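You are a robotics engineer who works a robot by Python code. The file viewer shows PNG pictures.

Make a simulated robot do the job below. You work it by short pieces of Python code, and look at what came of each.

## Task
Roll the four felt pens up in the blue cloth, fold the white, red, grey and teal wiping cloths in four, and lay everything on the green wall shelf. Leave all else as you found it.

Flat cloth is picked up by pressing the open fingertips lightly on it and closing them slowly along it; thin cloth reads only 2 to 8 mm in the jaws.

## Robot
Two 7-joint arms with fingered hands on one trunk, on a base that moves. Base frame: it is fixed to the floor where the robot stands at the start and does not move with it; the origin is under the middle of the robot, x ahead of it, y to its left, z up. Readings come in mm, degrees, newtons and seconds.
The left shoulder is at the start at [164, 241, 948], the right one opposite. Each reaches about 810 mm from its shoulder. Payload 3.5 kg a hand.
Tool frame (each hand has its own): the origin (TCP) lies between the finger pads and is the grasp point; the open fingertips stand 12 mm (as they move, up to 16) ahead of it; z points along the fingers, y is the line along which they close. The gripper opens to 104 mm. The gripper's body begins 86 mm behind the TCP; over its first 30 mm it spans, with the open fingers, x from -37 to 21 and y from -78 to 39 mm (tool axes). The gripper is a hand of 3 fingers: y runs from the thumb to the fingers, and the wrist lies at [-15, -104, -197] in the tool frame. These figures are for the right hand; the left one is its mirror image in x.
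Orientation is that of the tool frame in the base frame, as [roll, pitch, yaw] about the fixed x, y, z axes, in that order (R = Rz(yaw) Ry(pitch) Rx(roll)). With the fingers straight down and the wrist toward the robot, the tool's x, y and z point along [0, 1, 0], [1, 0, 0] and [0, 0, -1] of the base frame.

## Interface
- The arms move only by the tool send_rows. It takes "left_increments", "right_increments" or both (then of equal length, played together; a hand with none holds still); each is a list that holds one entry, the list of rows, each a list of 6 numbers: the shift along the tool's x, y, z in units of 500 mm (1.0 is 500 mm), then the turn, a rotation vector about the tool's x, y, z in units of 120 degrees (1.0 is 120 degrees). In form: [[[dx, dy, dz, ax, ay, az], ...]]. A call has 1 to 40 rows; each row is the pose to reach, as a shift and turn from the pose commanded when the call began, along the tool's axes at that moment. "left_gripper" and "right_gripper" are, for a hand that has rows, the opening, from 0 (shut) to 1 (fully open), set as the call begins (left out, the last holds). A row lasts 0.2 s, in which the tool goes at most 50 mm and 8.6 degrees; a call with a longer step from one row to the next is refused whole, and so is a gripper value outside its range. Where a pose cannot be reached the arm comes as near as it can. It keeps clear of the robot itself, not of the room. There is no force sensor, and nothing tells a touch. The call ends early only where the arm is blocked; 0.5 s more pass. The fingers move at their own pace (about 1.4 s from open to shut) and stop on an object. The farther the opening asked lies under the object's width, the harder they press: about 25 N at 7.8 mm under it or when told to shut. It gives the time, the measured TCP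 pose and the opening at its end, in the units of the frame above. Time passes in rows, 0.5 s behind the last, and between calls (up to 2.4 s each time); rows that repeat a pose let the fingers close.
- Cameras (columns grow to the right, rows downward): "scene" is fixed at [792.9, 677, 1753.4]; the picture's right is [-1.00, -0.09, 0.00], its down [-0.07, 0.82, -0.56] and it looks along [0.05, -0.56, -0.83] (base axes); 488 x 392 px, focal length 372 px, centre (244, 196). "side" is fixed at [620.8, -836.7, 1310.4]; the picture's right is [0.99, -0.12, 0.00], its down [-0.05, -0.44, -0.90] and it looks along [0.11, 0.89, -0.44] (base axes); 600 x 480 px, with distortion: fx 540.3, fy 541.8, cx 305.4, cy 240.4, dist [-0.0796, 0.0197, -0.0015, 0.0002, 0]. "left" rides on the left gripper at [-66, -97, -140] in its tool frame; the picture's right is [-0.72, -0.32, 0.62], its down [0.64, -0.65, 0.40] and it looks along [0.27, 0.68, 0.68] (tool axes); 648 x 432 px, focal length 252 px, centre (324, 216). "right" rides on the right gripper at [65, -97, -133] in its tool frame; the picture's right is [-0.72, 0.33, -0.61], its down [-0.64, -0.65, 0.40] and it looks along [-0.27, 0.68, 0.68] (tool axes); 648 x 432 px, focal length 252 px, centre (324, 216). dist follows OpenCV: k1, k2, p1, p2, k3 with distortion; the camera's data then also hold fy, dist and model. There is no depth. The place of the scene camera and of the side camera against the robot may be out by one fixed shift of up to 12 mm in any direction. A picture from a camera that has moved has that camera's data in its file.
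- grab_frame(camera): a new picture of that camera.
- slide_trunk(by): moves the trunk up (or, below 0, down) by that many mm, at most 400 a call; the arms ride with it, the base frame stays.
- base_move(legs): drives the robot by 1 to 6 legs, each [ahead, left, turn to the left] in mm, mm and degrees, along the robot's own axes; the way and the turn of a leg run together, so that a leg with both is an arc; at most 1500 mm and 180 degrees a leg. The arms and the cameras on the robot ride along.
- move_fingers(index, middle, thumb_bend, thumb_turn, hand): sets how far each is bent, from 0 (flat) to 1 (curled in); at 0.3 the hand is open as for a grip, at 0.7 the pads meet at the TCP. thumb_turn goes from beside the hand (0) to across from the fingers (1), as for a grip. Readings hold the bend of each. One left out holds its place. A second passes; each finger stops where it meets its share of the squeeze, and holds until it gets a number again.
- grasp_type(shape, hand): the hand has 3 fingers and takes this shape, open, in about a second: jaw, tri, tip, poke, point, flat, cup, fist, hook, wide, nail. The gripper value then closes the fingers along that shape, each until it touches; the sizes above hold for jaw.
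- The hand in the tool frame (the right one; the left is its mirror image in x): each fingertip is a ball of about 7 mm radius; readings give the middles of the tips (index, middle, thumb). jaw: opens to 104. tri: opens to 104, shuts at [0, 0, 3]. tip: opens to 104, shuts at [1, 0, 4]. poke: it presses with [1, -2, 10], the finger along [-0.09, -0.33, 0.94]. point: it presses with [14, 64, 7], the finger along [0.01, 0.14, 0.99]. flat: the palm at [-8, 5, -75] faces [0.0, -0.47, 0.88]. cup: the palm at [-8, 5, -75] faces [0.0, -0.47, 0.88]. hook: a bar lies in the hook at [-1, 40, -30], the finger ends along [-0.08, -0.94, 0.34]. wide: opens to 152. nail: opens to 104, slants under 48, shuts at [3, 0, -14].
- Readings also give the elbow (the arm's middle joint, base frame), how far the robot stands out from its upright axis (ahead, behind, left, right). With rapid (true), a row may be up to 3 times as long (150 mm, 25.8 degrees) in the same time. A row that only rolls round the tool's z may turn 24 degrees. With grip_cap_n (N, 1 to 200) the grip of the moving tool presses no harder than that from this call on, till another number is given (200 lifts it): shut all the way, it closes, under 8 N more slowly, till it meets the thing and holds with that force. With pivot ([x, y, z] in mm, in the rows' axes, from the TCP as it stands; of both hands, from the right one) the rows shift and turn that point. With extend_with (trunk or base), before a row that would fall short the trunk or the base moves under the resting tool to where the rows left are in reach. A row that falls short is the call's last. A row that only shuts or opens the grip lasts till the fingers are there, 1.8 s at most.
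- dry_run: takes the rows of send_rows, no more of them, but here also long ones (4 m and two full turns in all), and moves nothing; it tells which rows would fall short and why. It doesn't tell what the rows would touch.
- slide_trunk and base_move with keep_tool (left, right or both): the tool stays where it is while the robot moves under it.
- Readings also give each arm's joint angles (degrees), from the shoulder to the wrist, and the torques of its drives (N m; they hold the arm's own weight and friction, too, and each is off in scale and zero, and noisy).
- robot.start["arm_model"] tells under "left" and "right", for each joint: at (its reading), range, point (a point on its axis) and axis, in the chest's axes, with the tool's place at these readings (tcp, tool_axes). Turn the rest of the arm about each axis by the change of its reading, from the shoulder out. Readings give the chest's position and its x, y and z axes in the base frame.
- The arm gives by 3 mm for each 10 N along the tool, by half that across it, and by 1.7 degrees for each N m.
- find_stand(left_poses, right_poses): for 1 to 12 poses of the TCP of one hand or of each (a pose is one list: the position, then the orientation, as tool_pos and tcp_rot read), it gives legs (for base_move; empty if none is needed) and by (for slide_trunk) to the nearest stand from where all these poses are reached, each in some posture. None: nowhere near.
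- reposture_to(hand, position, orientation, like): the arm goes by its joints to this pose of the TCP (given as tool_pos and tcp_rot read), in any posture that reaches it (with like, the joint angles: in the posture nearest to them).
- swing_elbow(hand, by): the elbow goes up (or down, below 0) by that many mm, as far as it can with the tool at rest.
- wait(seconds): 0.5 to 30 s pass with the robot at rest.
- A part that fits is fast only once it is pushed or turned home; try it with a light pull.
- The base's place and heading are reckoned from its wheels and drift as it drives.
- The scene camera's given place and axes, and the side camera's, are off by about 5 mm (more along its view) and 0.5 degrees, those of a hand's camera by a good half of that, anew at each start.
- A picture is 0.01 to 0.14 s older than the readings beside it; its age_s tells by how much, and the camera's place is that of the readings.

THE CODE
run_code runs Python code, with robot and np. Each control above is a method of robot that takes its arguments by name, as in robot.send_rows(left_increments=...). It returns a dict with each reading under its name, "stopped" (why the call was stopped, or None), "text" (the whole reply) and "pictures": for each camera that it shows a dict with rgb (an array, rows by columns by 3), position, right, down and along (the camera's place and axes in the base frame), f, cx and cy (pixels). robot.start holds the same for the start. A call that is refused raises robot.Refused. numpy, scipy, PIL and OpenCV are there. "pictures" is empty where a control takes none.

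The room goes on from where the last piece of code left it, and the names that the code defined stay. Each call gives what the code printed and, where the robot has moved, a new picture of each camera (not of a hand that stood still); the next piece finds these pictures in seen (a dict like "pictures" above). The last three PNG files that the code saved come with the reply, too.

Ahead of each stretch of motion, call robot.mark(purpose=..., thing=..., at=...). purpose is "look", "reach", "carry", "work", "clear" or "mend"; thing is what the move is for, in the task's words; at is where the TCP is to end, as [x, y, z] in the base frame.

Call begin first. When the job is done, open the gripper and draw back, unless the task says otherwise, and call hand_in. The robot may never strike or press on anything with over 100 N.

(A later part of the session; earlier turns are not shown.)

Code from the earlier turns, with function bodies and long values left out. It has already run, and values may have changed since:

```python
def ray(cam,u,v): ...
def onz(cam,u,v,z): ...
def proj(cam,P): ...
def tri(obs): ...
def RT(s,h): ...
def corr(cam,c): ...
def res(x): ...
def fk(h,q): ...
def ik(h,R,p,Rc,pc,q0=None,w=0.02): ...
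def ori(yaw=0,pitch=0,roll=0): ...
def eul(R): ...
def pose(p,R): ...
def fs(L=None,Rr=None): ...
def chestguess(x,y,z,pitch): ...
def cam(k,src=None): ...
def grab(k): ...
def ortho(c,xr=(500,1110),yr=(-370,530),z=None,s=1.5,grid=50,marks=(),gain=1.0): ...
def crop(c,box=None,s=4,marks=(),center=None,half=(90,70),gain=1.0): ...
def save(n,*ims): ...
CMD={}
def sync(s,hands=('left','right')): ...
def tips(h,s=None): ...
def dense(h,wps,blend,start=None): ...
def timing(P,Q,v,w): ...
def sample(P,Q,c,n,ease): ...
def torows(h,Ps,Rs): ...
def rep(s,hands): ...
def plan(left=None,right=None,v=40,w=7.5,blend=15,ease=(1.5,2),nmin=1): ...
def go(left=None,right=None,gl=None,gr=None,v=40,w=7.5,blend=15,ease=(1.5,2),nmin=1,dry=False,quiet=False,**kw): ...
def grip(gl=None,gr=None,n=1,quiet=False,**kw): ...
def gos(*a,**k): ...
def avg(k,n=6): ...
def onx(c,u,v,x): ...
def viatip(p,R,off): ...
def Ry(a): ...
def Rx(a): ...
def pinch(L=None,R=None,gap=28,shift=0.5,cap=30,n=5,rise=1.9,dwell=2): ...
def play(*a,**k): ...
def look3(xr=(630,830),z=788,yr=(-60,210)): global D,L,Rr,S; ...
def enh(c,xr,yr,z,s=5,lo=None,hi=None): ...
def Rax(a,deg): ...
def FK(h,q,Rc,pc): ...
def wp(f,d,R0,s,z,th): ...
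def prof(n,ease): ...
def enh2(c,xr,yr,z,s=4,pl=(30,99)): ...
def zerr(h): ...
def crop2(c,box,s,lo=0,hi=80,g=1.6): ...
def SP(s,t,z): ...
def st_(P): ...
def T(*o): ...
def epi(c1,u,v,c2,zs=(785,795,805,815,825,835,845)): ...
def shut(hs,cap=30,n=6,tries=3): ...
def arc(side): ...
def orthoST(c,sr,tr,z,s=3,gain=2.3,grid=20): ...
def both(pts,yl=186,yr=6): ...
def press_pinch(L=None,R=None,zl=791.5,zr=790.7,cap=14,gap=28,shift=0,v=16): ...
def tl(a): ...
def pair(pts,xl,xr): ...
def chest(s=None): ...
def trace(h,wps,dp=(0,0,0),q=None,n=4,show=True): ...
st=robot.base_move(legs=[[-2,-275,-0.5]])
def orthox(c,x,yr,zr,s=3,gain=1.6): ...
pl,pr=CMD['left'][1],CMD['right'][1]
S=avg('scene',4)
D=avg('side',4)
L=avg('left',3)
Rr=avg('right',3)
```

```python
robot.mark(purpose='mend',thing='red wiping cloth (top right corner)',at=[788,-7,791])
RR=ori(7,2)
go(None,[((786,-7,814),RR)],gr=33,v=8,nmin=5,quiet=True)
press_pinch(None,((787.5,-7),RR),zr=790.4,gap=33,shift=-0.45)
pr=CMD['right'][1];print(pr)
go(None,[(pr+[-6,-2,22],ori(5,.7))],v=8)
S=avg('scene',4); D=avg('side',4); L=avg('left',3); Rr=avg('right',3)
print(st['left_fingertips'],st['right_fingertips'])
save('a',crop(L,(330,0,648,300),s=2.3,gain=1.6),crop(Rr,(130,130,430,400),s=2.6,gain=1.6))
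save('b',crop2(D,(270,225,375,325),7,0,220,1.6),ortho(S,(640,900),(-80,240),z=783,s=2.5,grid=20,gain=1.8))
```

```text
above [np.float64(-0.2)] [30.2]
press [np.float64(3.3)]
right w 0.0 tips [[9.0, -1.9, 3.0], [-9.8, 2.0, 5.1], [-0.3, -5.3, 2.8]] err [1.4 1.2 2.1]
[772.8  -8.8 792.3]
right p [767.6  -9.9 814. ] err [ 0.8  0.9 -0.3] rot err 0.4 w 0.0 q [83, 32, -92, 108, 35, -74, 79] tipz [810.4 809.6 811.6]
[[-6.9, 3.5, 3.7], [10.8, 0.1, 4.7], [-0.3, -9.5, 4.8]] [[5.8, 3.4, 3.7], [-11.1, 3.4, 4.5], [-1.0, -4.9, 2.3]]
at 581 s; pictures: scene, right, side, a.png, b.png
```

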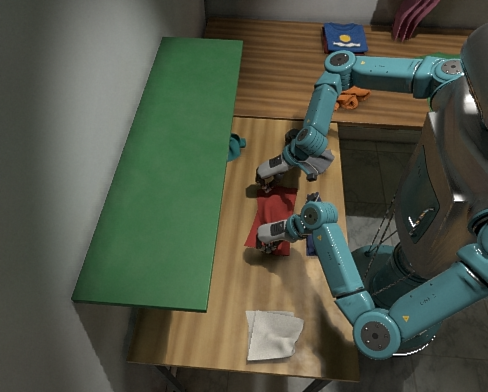

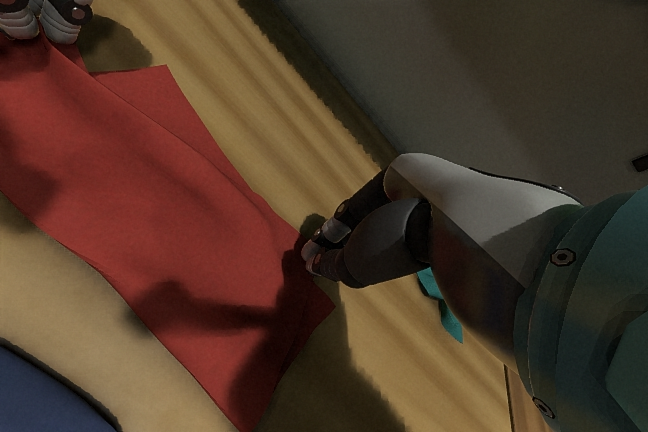

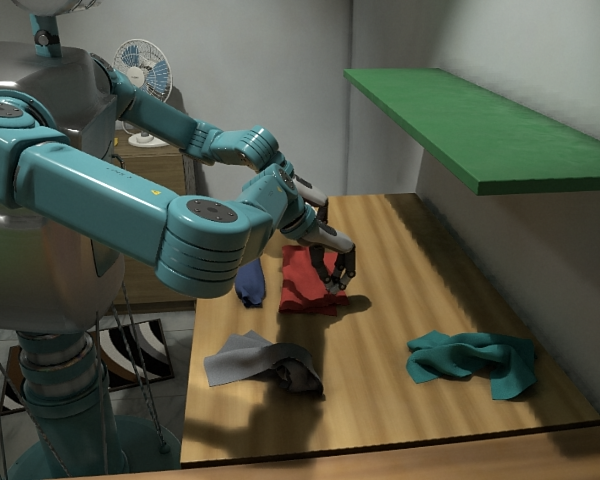

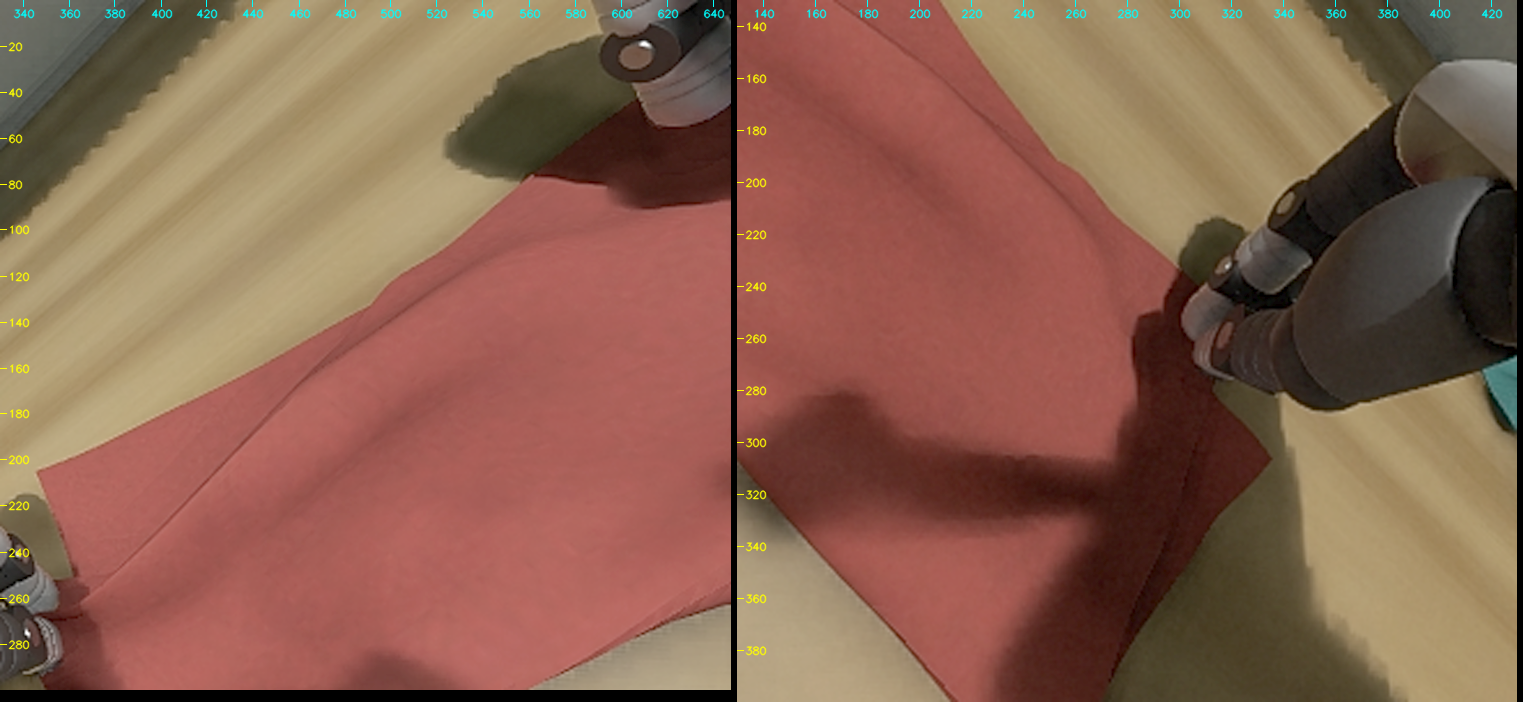

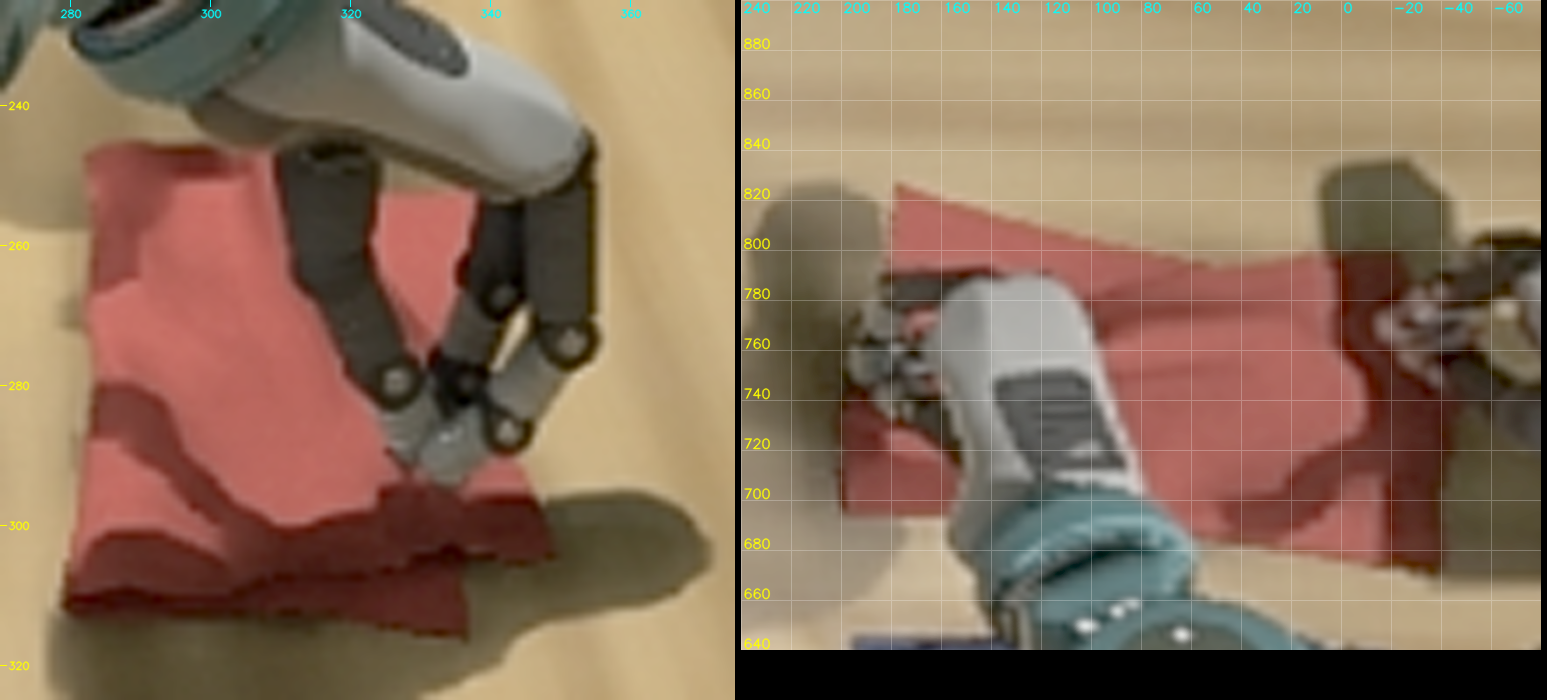

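```python
D=avg('side',12);Rr=avg('right',8);S=avg('scene',10)
save('a',crop2(D,(300,280,365,325),14,0,200,1.7))
save('b',crop2(Rr,(230,190,370,350),6,0,120,1.5),crop2(S,(240,170,305,215),12,0,200,1.5))
print(st['right_bend'],st['left_bend'])
```

```text
[0.7, 0.71, 0.7, 1.0] [0.7, 0.71, 0.7, 1.0]
at 583 s; pictures: a.png, b.png
```

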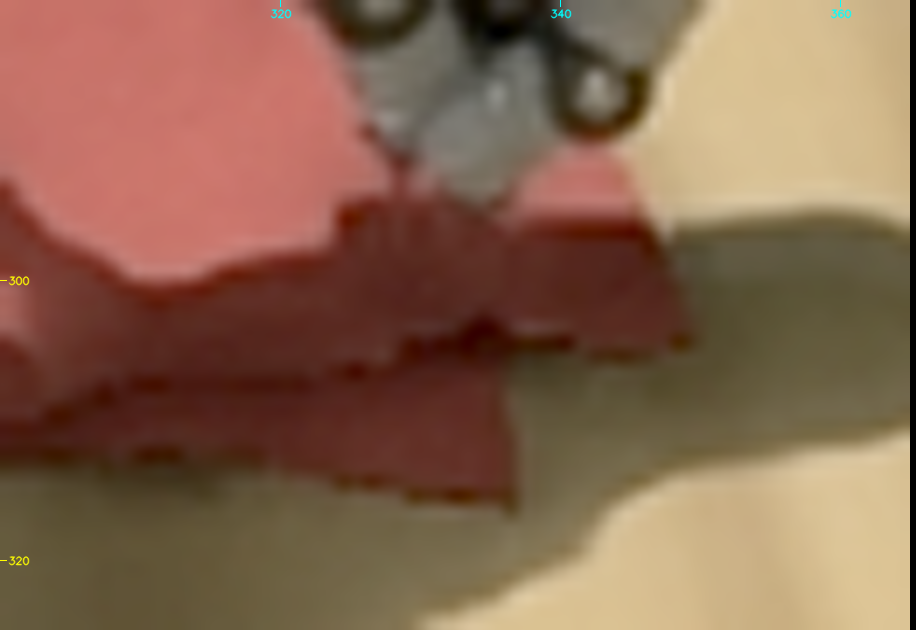

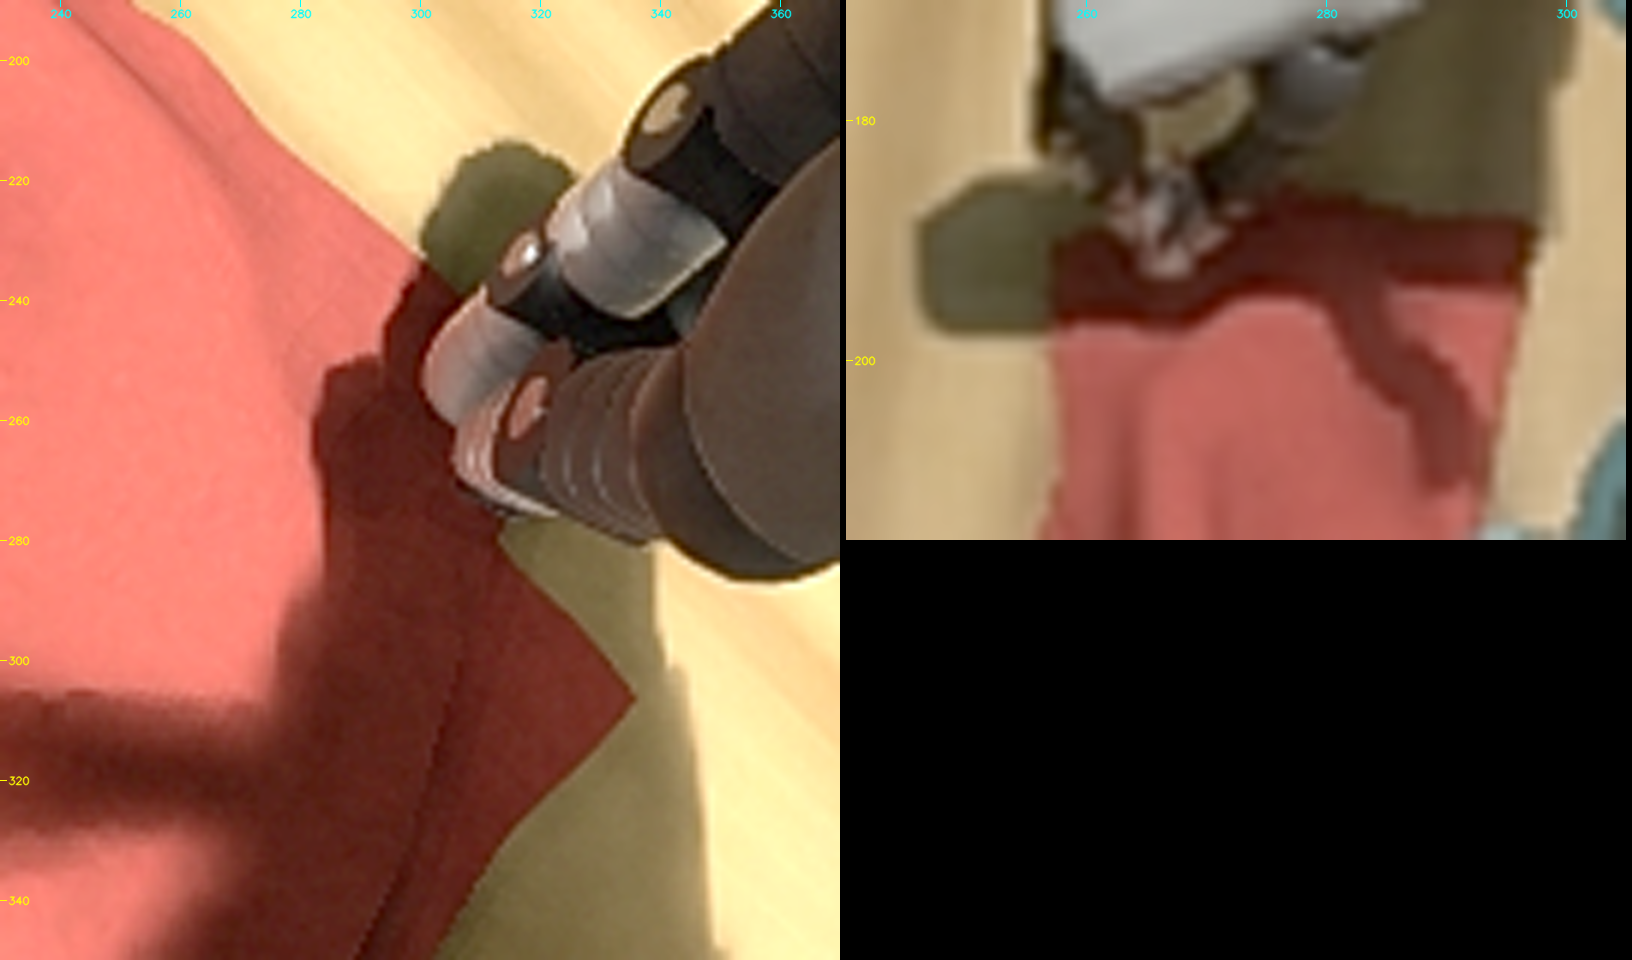

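```python
RR=ori(5,.3)
go(None,[((769,-7,812),RR)],gr=30,v=8,nmin=5,quiet=True)
press_pinch(None,((770,-6),RR),zr=790.8,gap=30,shift=0)
pr=CMD['right'][1];print(pr)
go(None,[(pr+[-5,-2,22],ori(4,.7))],v=8)
S=avg('scene',4); D=avg('side',4); L=avg('left',3); Rr=avg('right',3)
print(st['left_fingertips'],st['right_fingertips'])
save('a',crop(L,(330,0,648,300),s=2.3,gain=1.6),crop(Rr,(130,130,430,400),s=2.6,gain=1.6))
save('b',crop2(D,(270,225,375,325),7,0,220,1.6),ortho(S,(640,900),(-80,240),z=783,s=2.5,grid=20,gain=1.8))
```

```text
above [np.float64(-0.5)] [31.4]
press [np.float64(2.0)]
right w 0.0 tips [[4.8, 2.3, 3.9], [-10.2, 2.9, 2.9], [-0.1, -11.3, 3.0]] err [0.9 1.  0.4]
[770.   -6.  792.7]
right p [765.9  -7.8 814.4] err [ 0.9  0.2 -0.3] rot err 0.4 w 0.0 q [83, 32, -92, 107, 35, -75, 80] tipz [810.5 811.9 812.1]
[[-6.9, 3.5, 3.7], [10.8, 0.1, 4.7], [-0.3, -9.5, 4.8]] [[4.8, 2.3, 3.9], [-9.8, 2.7, 2.5], [-0.6, -9.9, 2.2]]
at 592 s; pictures: scene, side, a.png, b.png
```

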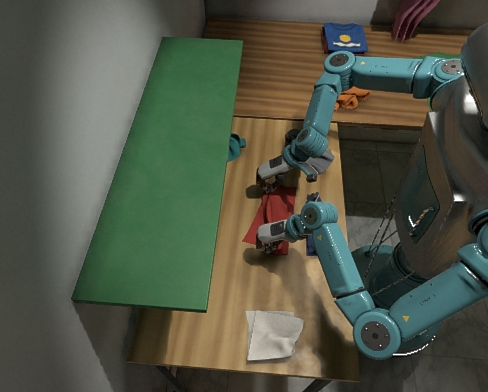

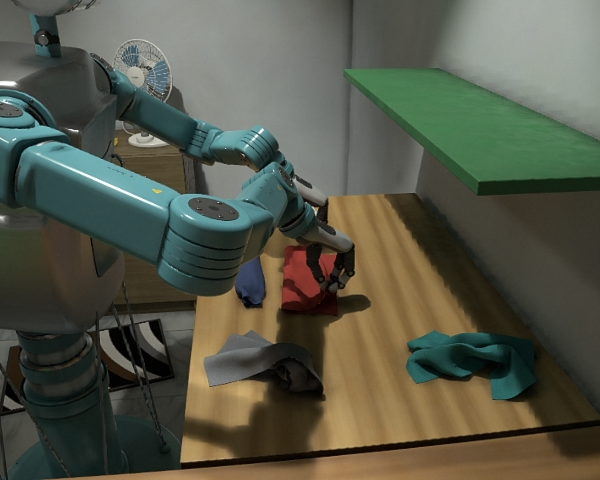

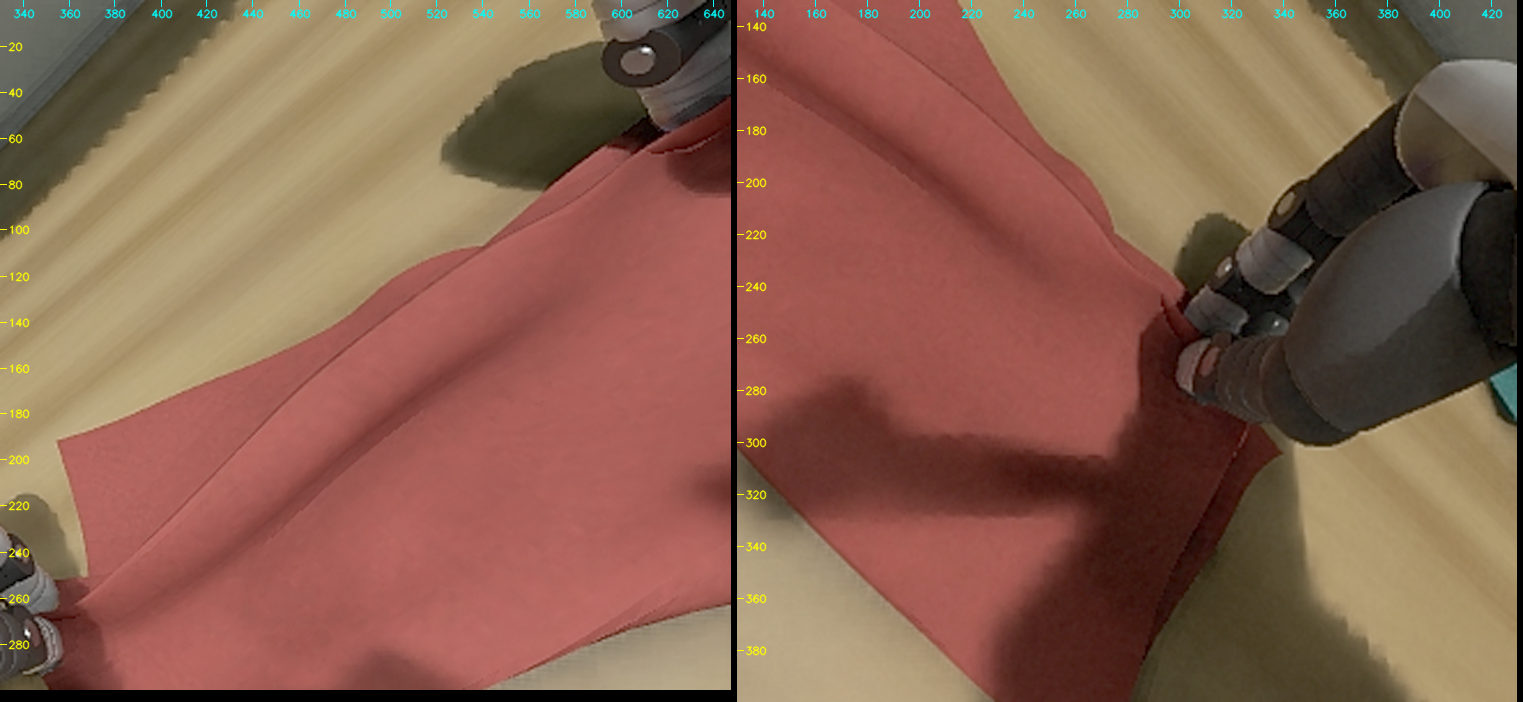

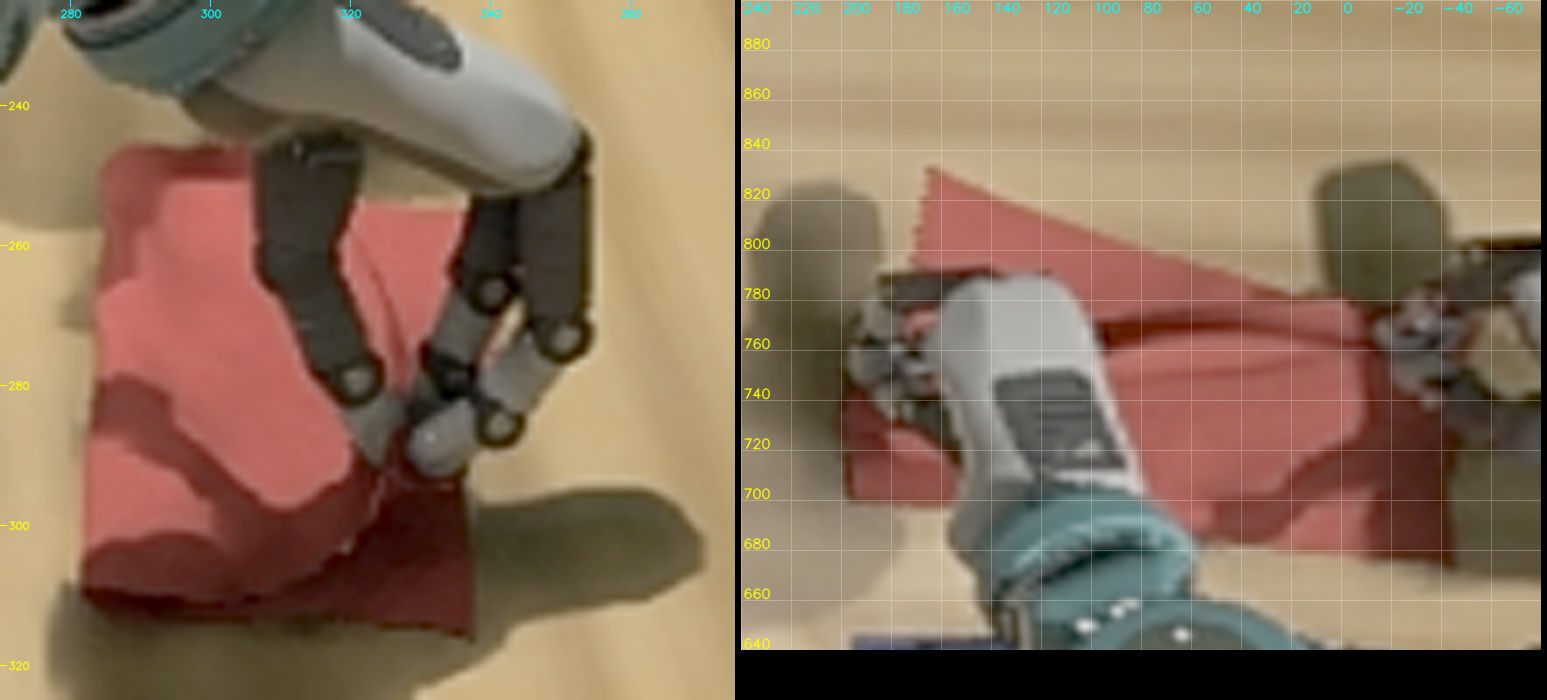

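```python
robot.mark(purpose='mend',thing='red wiping cloth',at=[810,186,1018])
lw=[((760,192,870),ori(0,6)),((785,187,950),ori(0,12)),((810,186,1018),ori(0,16))]
rw=[((765,-16,870),ori(0,6)),((785,-24,950),ori(0,12)),((810,-26,1018),ori(0,16))]
gos(lw,rw,v=20)
S=avg('scene',4); D=avg('side',4); L=avg('left',3); Rr=avg('right',3)
print(st['left_fingertips'],st['right_fingertips'])
save('a',orthox(L,810,(-70,230),(770,1040),s=2.6),orthox(Rr,810,(-70,230),(770,1040),s=2.6))
save('b',crop(D,center=(810,80,930),half=(80,110),s=4,gain=1.4))
```

```text
left p [ 809.6  185.8 1017.2] err [-0.4 -0.2 -0.8] rot err 0.2 w 0.0 q [79, 26, -54, 114, 28, -100, 59] tipz [1014.6 1012.7 1010. ]
right p [ 810.6  -25.5 1017.4] err [ 0.6  0.5 -0.6] rot err 0.2 w 0.0 q [101, 34, -81, 114, 42, -87, 77] tipz [1014.  1015.7 1012.8]
[[-6.9, 3.5, 3.7], [10.8, 0.1, 4.7], [-0.3, -9.5, 4.8]] [[5.9, 2.0, 4.1], [-9.8, 2.7, 2.5], [0.1, -10.0, 1.9]]
at 595 s; pictures: scene, right, left, side, a.png, b.png
```

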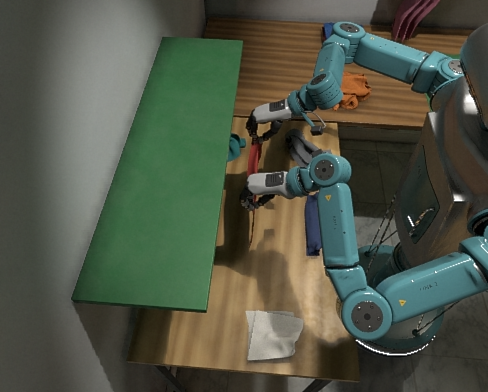

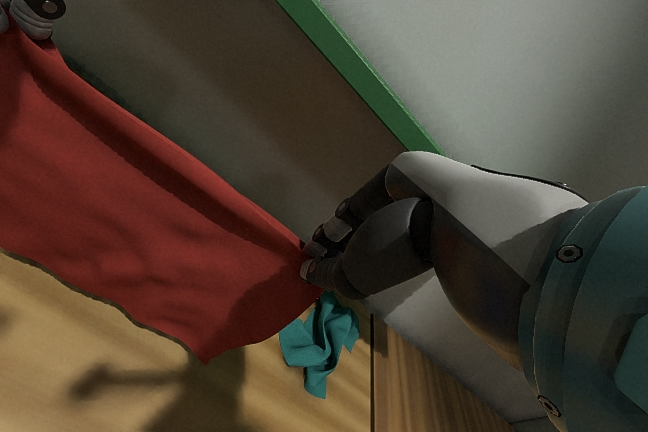

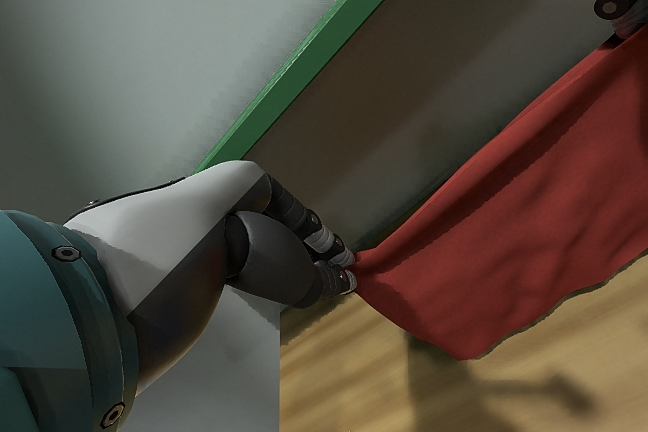

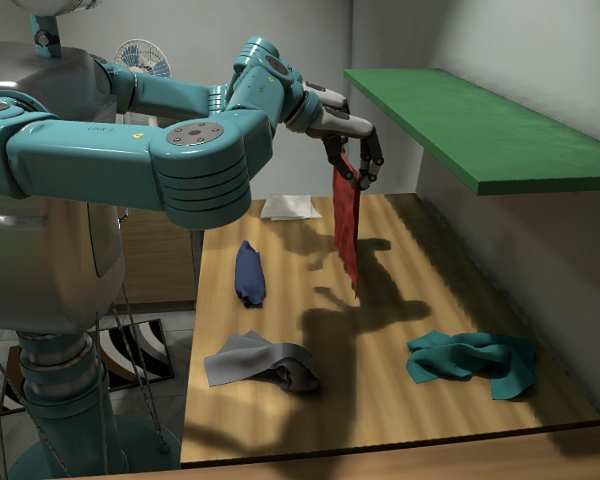

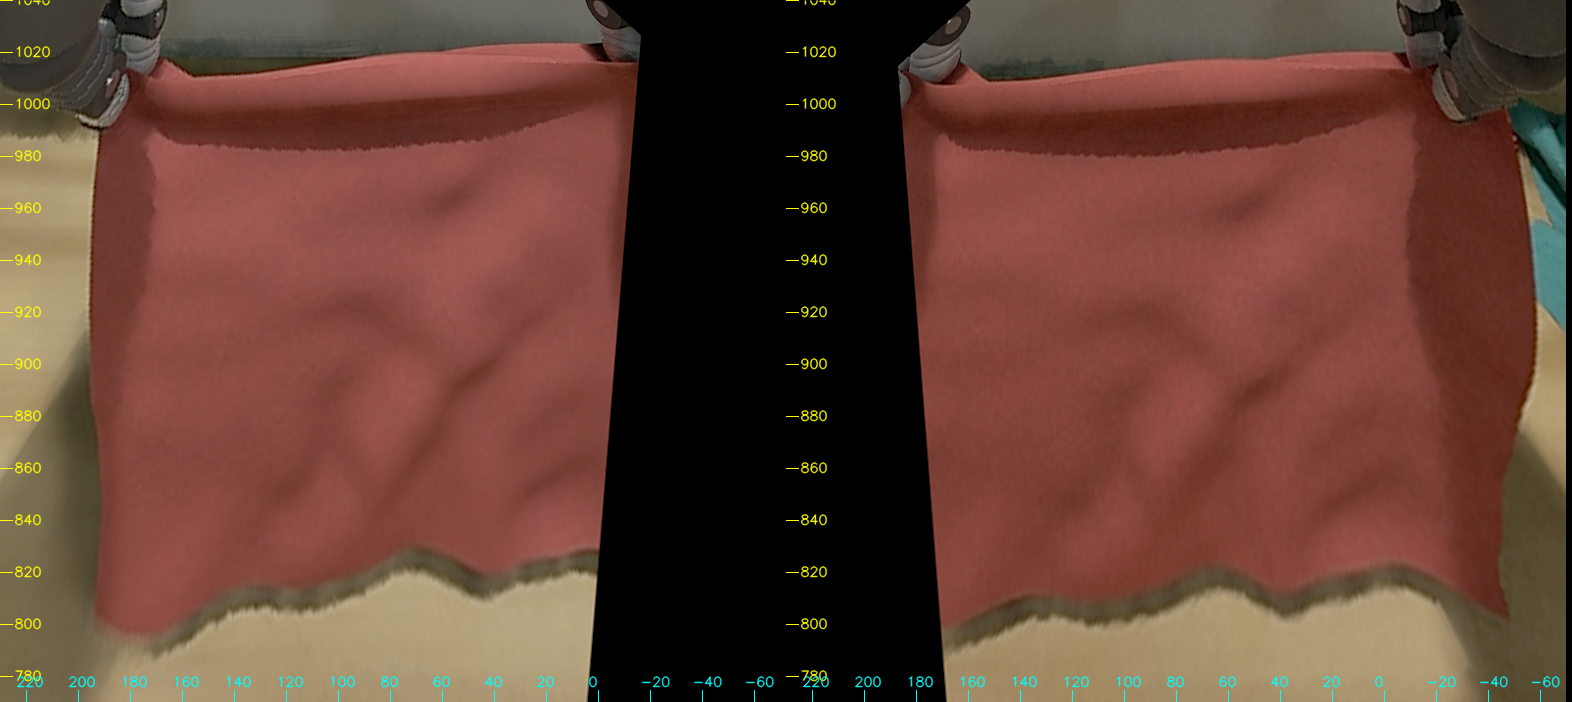

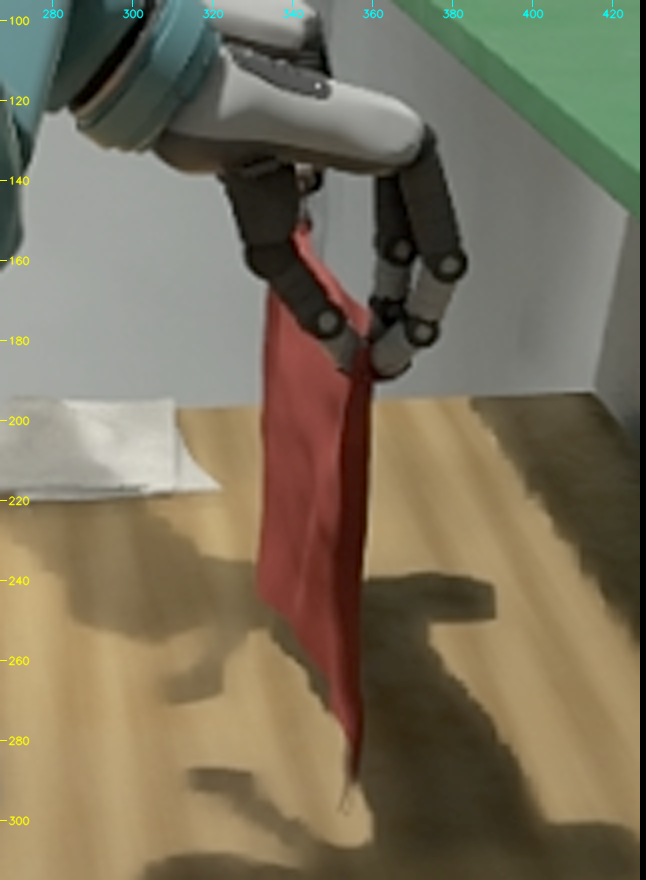

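```python
robot.mark(purpose='work',thing='red wiping cloth (first fold)',at=[690,186,880])
a,b=both([(800,1000,ori(0,15)),(745,942,ori(0,12)),(688,882,ori(0,8))],186,-26.5)
gos(a,b,v=17)
S=avg('scene',4); D=avg('side',4); L=avg('left',3); Rr=avg('right',3)
save('a',ortho(S,(640,900),(-80,240),z=782,s=2.5,grid=20,gain=1.8),crop(D,center=(750,80,830),half=(70,65),s=5,gain=1.4))
save('b',ortho(L,(640,900),(-80,240),z=782,s=2.5,grid=20,gain=1.8),ortho(Rr,(640,900),(-80,240),z=782,s=2.5,grid=20,gain=1.8))
```

```text
left p [687.4 185.8 881.3] err [-0.6 -0.2 -0.7] rot err 0.2 w 0.0 q [61, 33, -65, 134, 18, -104, 73] tipz [878.1 876.6 875.2]
right p [689.  -26.2 881.6] err [ 1.   0.3 -0.4] rot err 0.1 w 0.0 q [86, 38, -91, 134, 30, -95, 94] tipz [877.8 879.5 878.3]
at 598 s; pictures: scene, right, left, side, a.png, b.png
```

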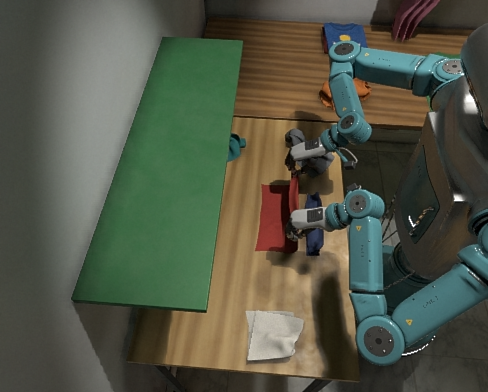

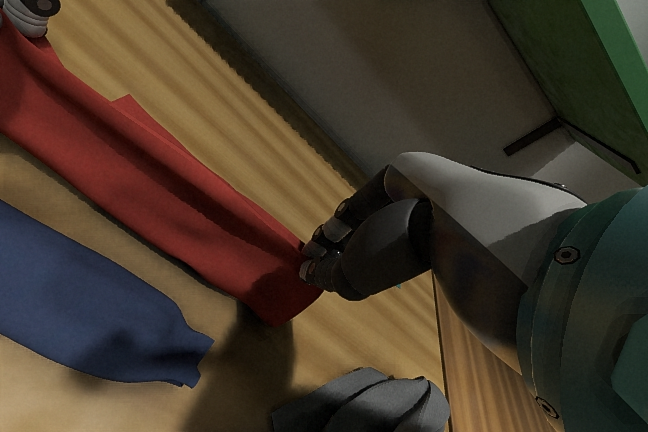

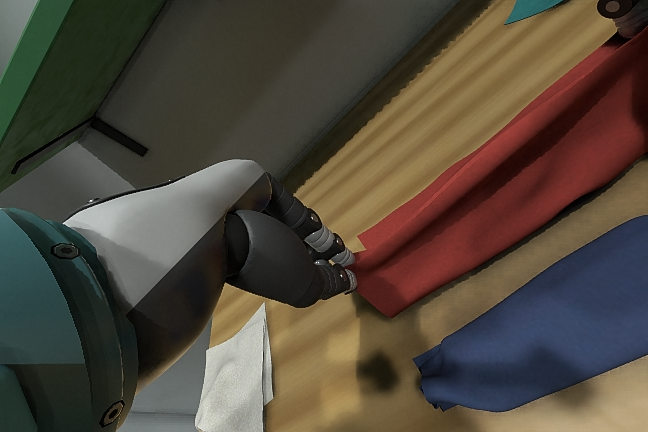

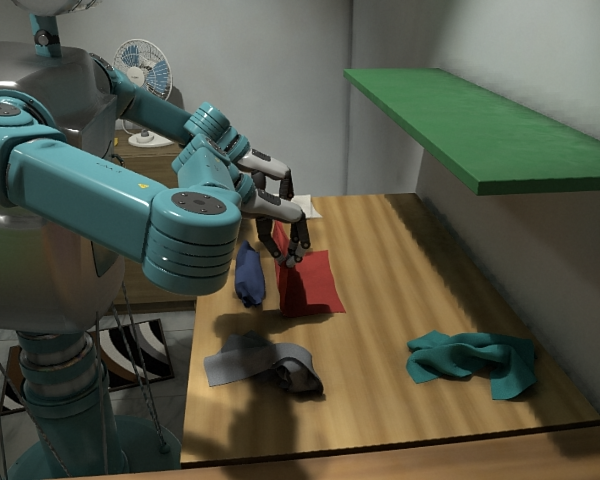

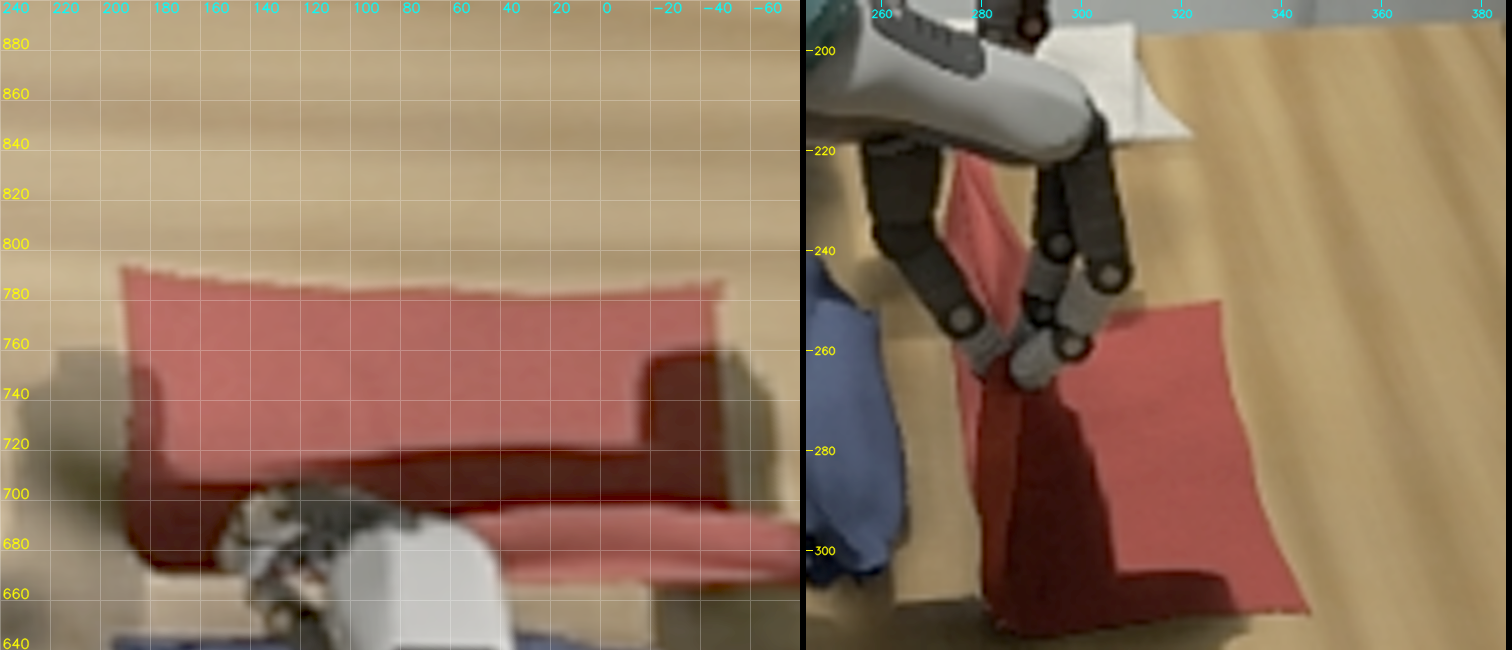

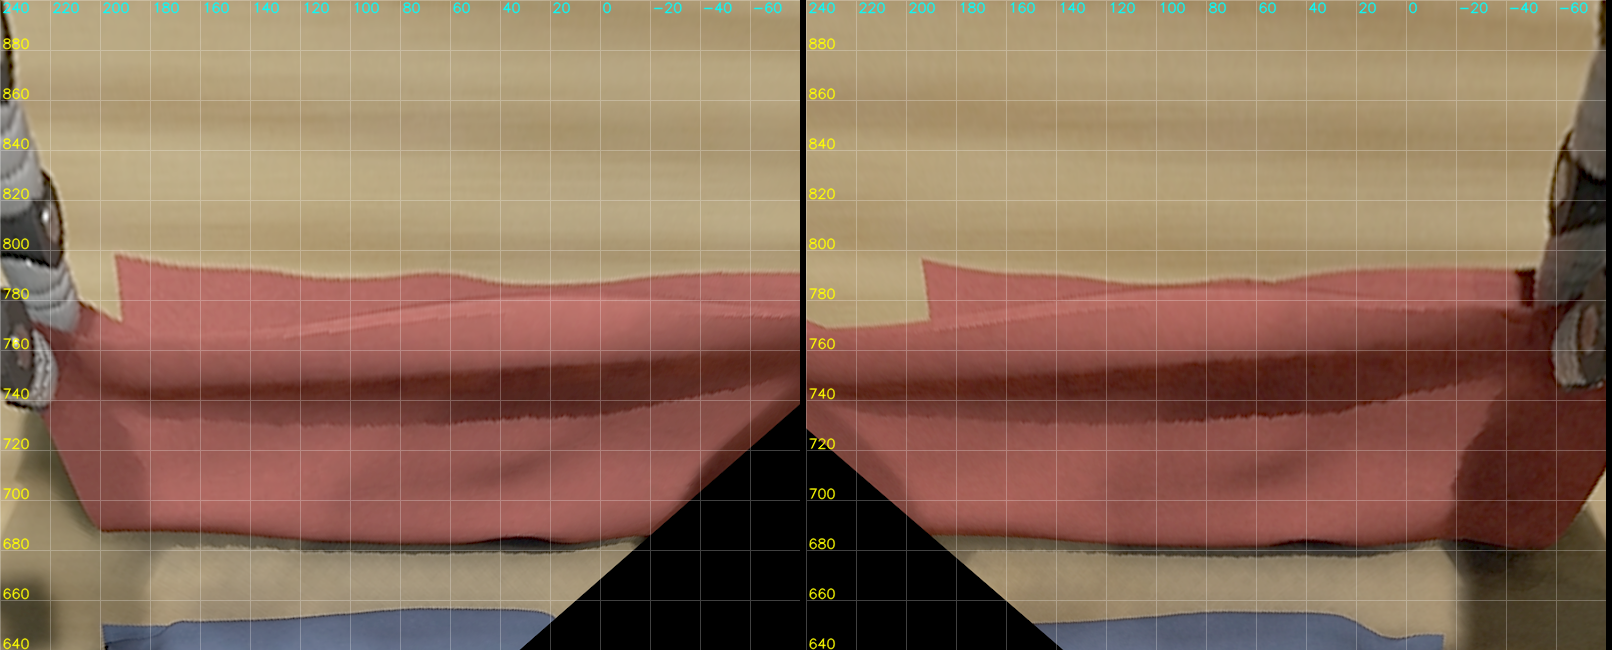

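```python
robot.mark(purpose='work',thing='red wiping cloth (first fold)',at=[757,181,797])
lw=[((722,183,866),ori(0,4)),((747,182,832),ori(0,0)),((757,181.5,798),ori(0,-2))]
rw=[((716,-29,864),ori(0,4)),((738,-30,831),ori(0,0)),((747,-30.5,798),ori(0,-2))]
gos(lw,rw,v=14)
print(zerr('left'),zerr('right'))
S=avg('scene',4); D=avg('side',4); L=avg('left',3); Rr=avg('right',3)
save('a',ortho(S,(640,900),(-80,240),z=782,s=2.5,grid=20,gain=1.8),crop(D,center=(750,80,800),half=(60,55),s=6,gain=1.4))
save('b',ortho(L,(640,900),(-80,240),z=783,s=2.5,grid=20,gain=1.8),ortho(Rr,(640,900),(-80,240),z=783,s=2.5,grid=20,gain=1.8))
```

```text
left p [756.6 181.1 797.6] err [-0.4 -0.4 -0.4] rot err 0.2 w 0.0 q [59, 28, -64, 107, 24, -87, 64] tipz [793.8 792.9 794.1]
right p [747.3 -30.2 797.8] err [ 0.3  0.3 -0.2] rot err 0.1 w 0.0 q [82, 35, -94, 110, 36, -77, 84] tipz [793.6 795.2 796.3]
-0.3999999999997499 -0.1999999999999318
at 601 s; pictures: scene, right, left, side, a.png, b.png
```

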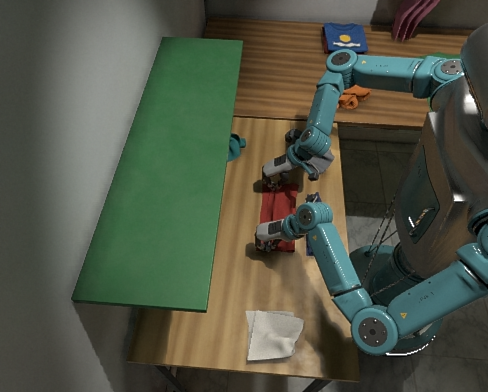

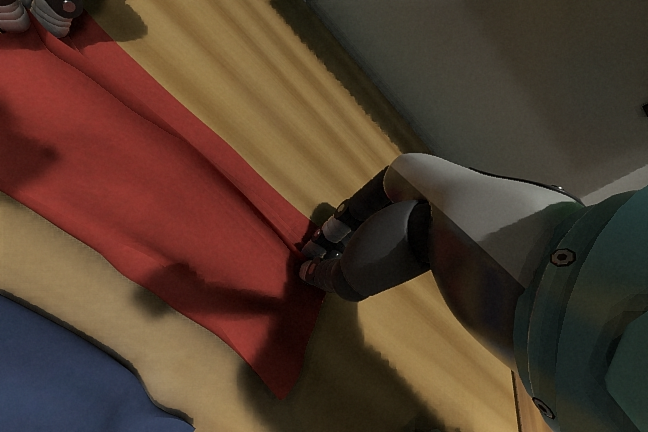

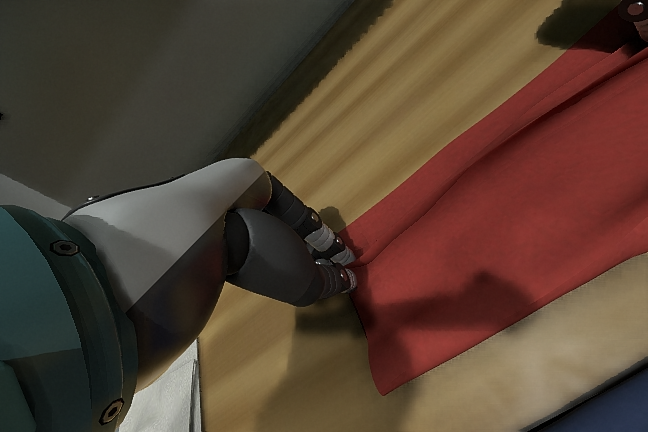

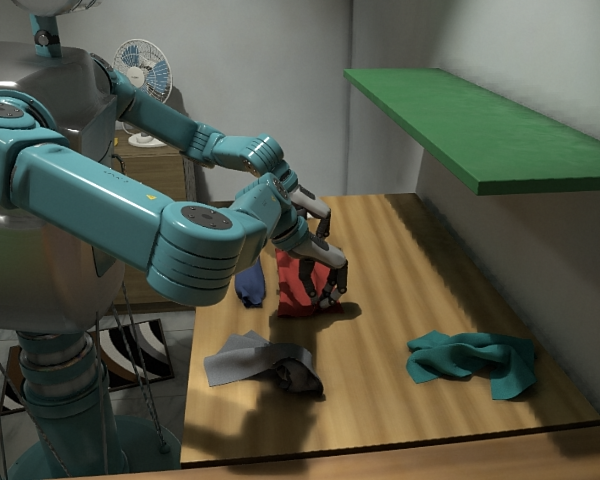

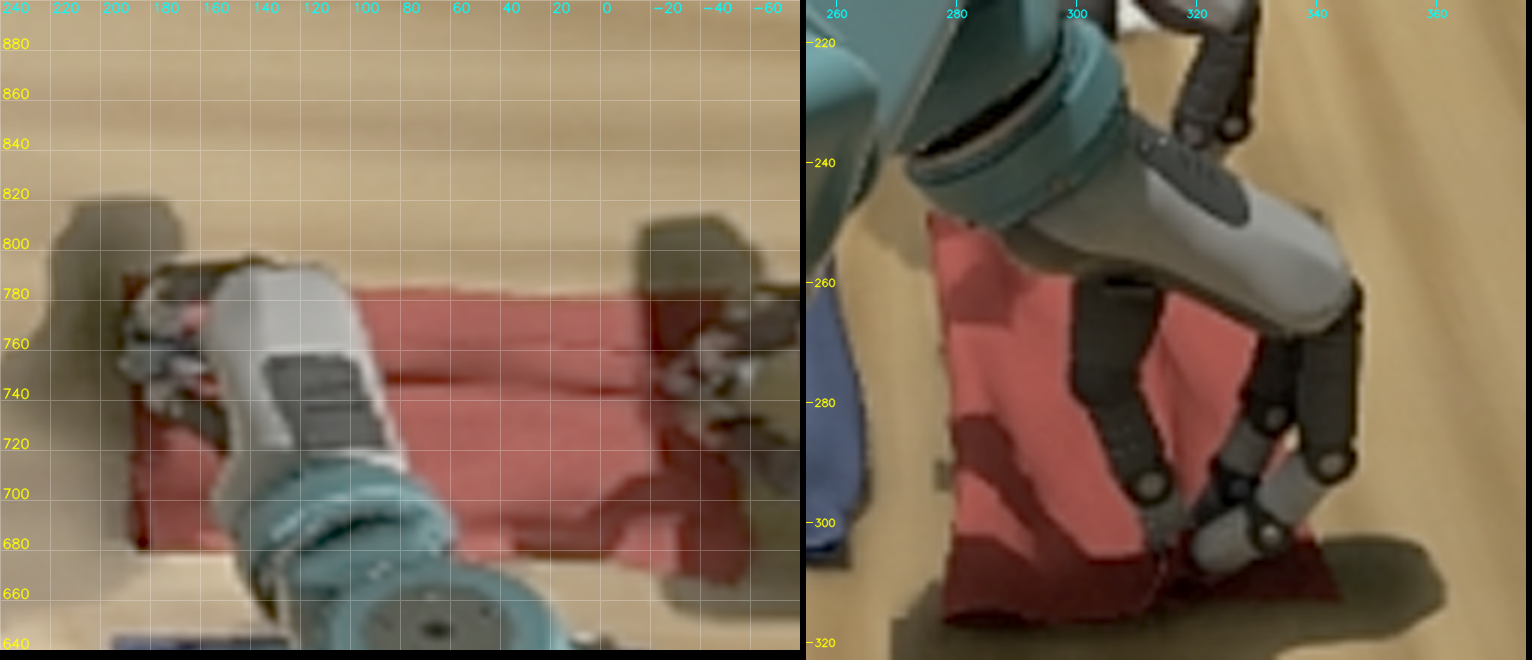

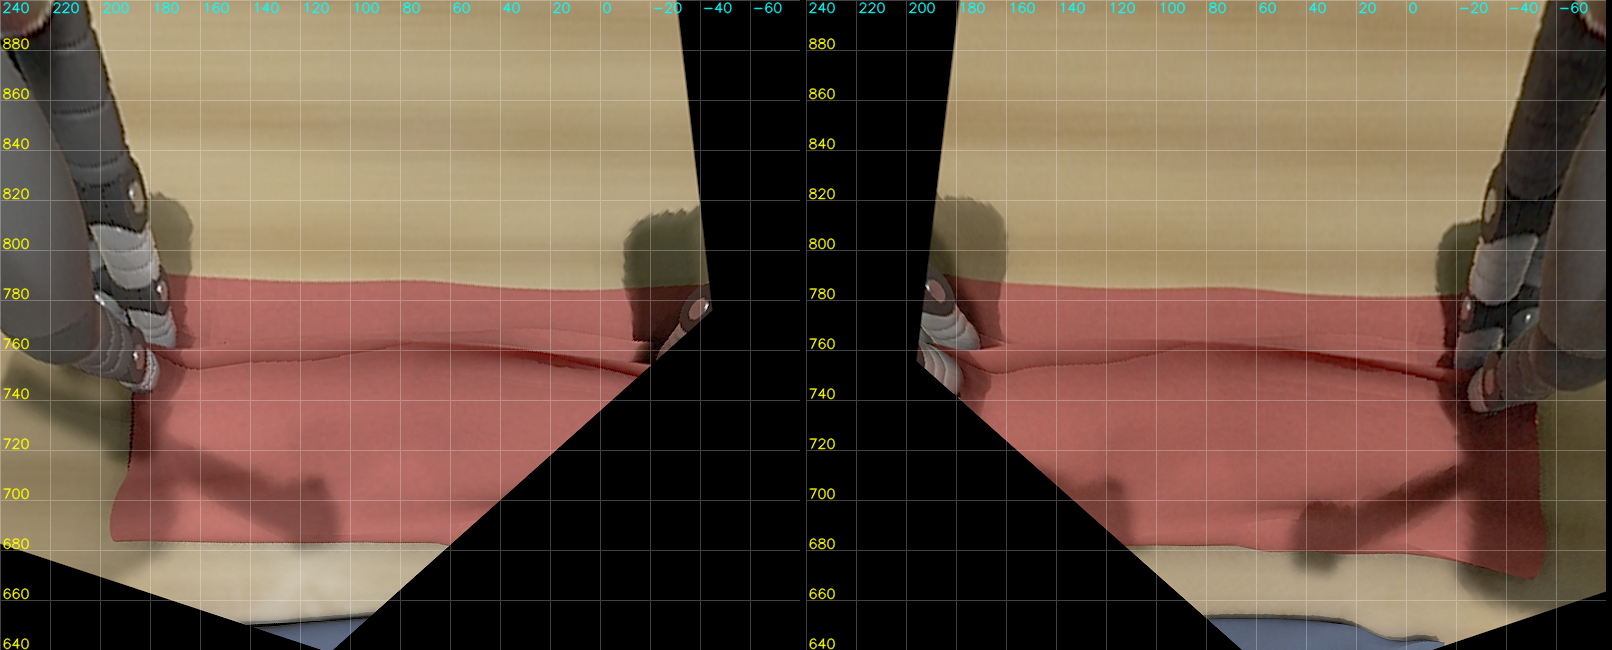

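```python
robot.mark(purpose='clear',thing='red wiping cloth',at=[775,181,822])
go([((758,181.5,795.3),ori(0,.7))],[((749,-30.5,794.6),ori(0,.7))],v=5,quiet=True)
go([((768,181.5,795),ori(0,.7))],[((760,-30.5,794.3),ori(0,.7))],gl=34,gr=36,v=10,ease=(1,1),nmin=2,quiet=True)
print(zerr('left'),zerr('right'),st['left_gripper_width'],st['right_gripper_width'])
go([((769,183,825),ori(0,.7))],[((761,-32,825),ori(0,.7))],v=15)
S=avg('scene',4); D=avg('side',4); L=avg('left',3); Rr=avg('right',3)
save('a',ortho(S,(640,900),(-80,240),z=782,s=2.5,grid=20,gain=1.8),crop(D,center=(750,80,800),half=(60,55),s=6,gain=1.4))
save('b',ortho(L,(640,900),(-80,240),z=783,s=2.5,grid=20,gain=1.8),ortho(Rr,(640,900),(-80,240),z=783,s=2.5,grid=20,gain=1.8))
```

```text
-0.2999999999999545 0.0 37.0 34.7
left p [768.5 183.2 824.6] err [-0.5  0.2 -0.4] rot err 0.2 w 32.5 q [62, 28, -64, 108, 24, -88, 64] tipz [821.6 821.7 821.4]
right p [761.3 -31.1 824.8] err [ 0.3  0.9 -0.2] rot err 0.1 w 37.0 q [84, 35, -91, 111, 36, -78, 83] tipz [821.3 822.5 821.6]
at 604 s; pictures: scene, right, left, side, a.png, b.png
```

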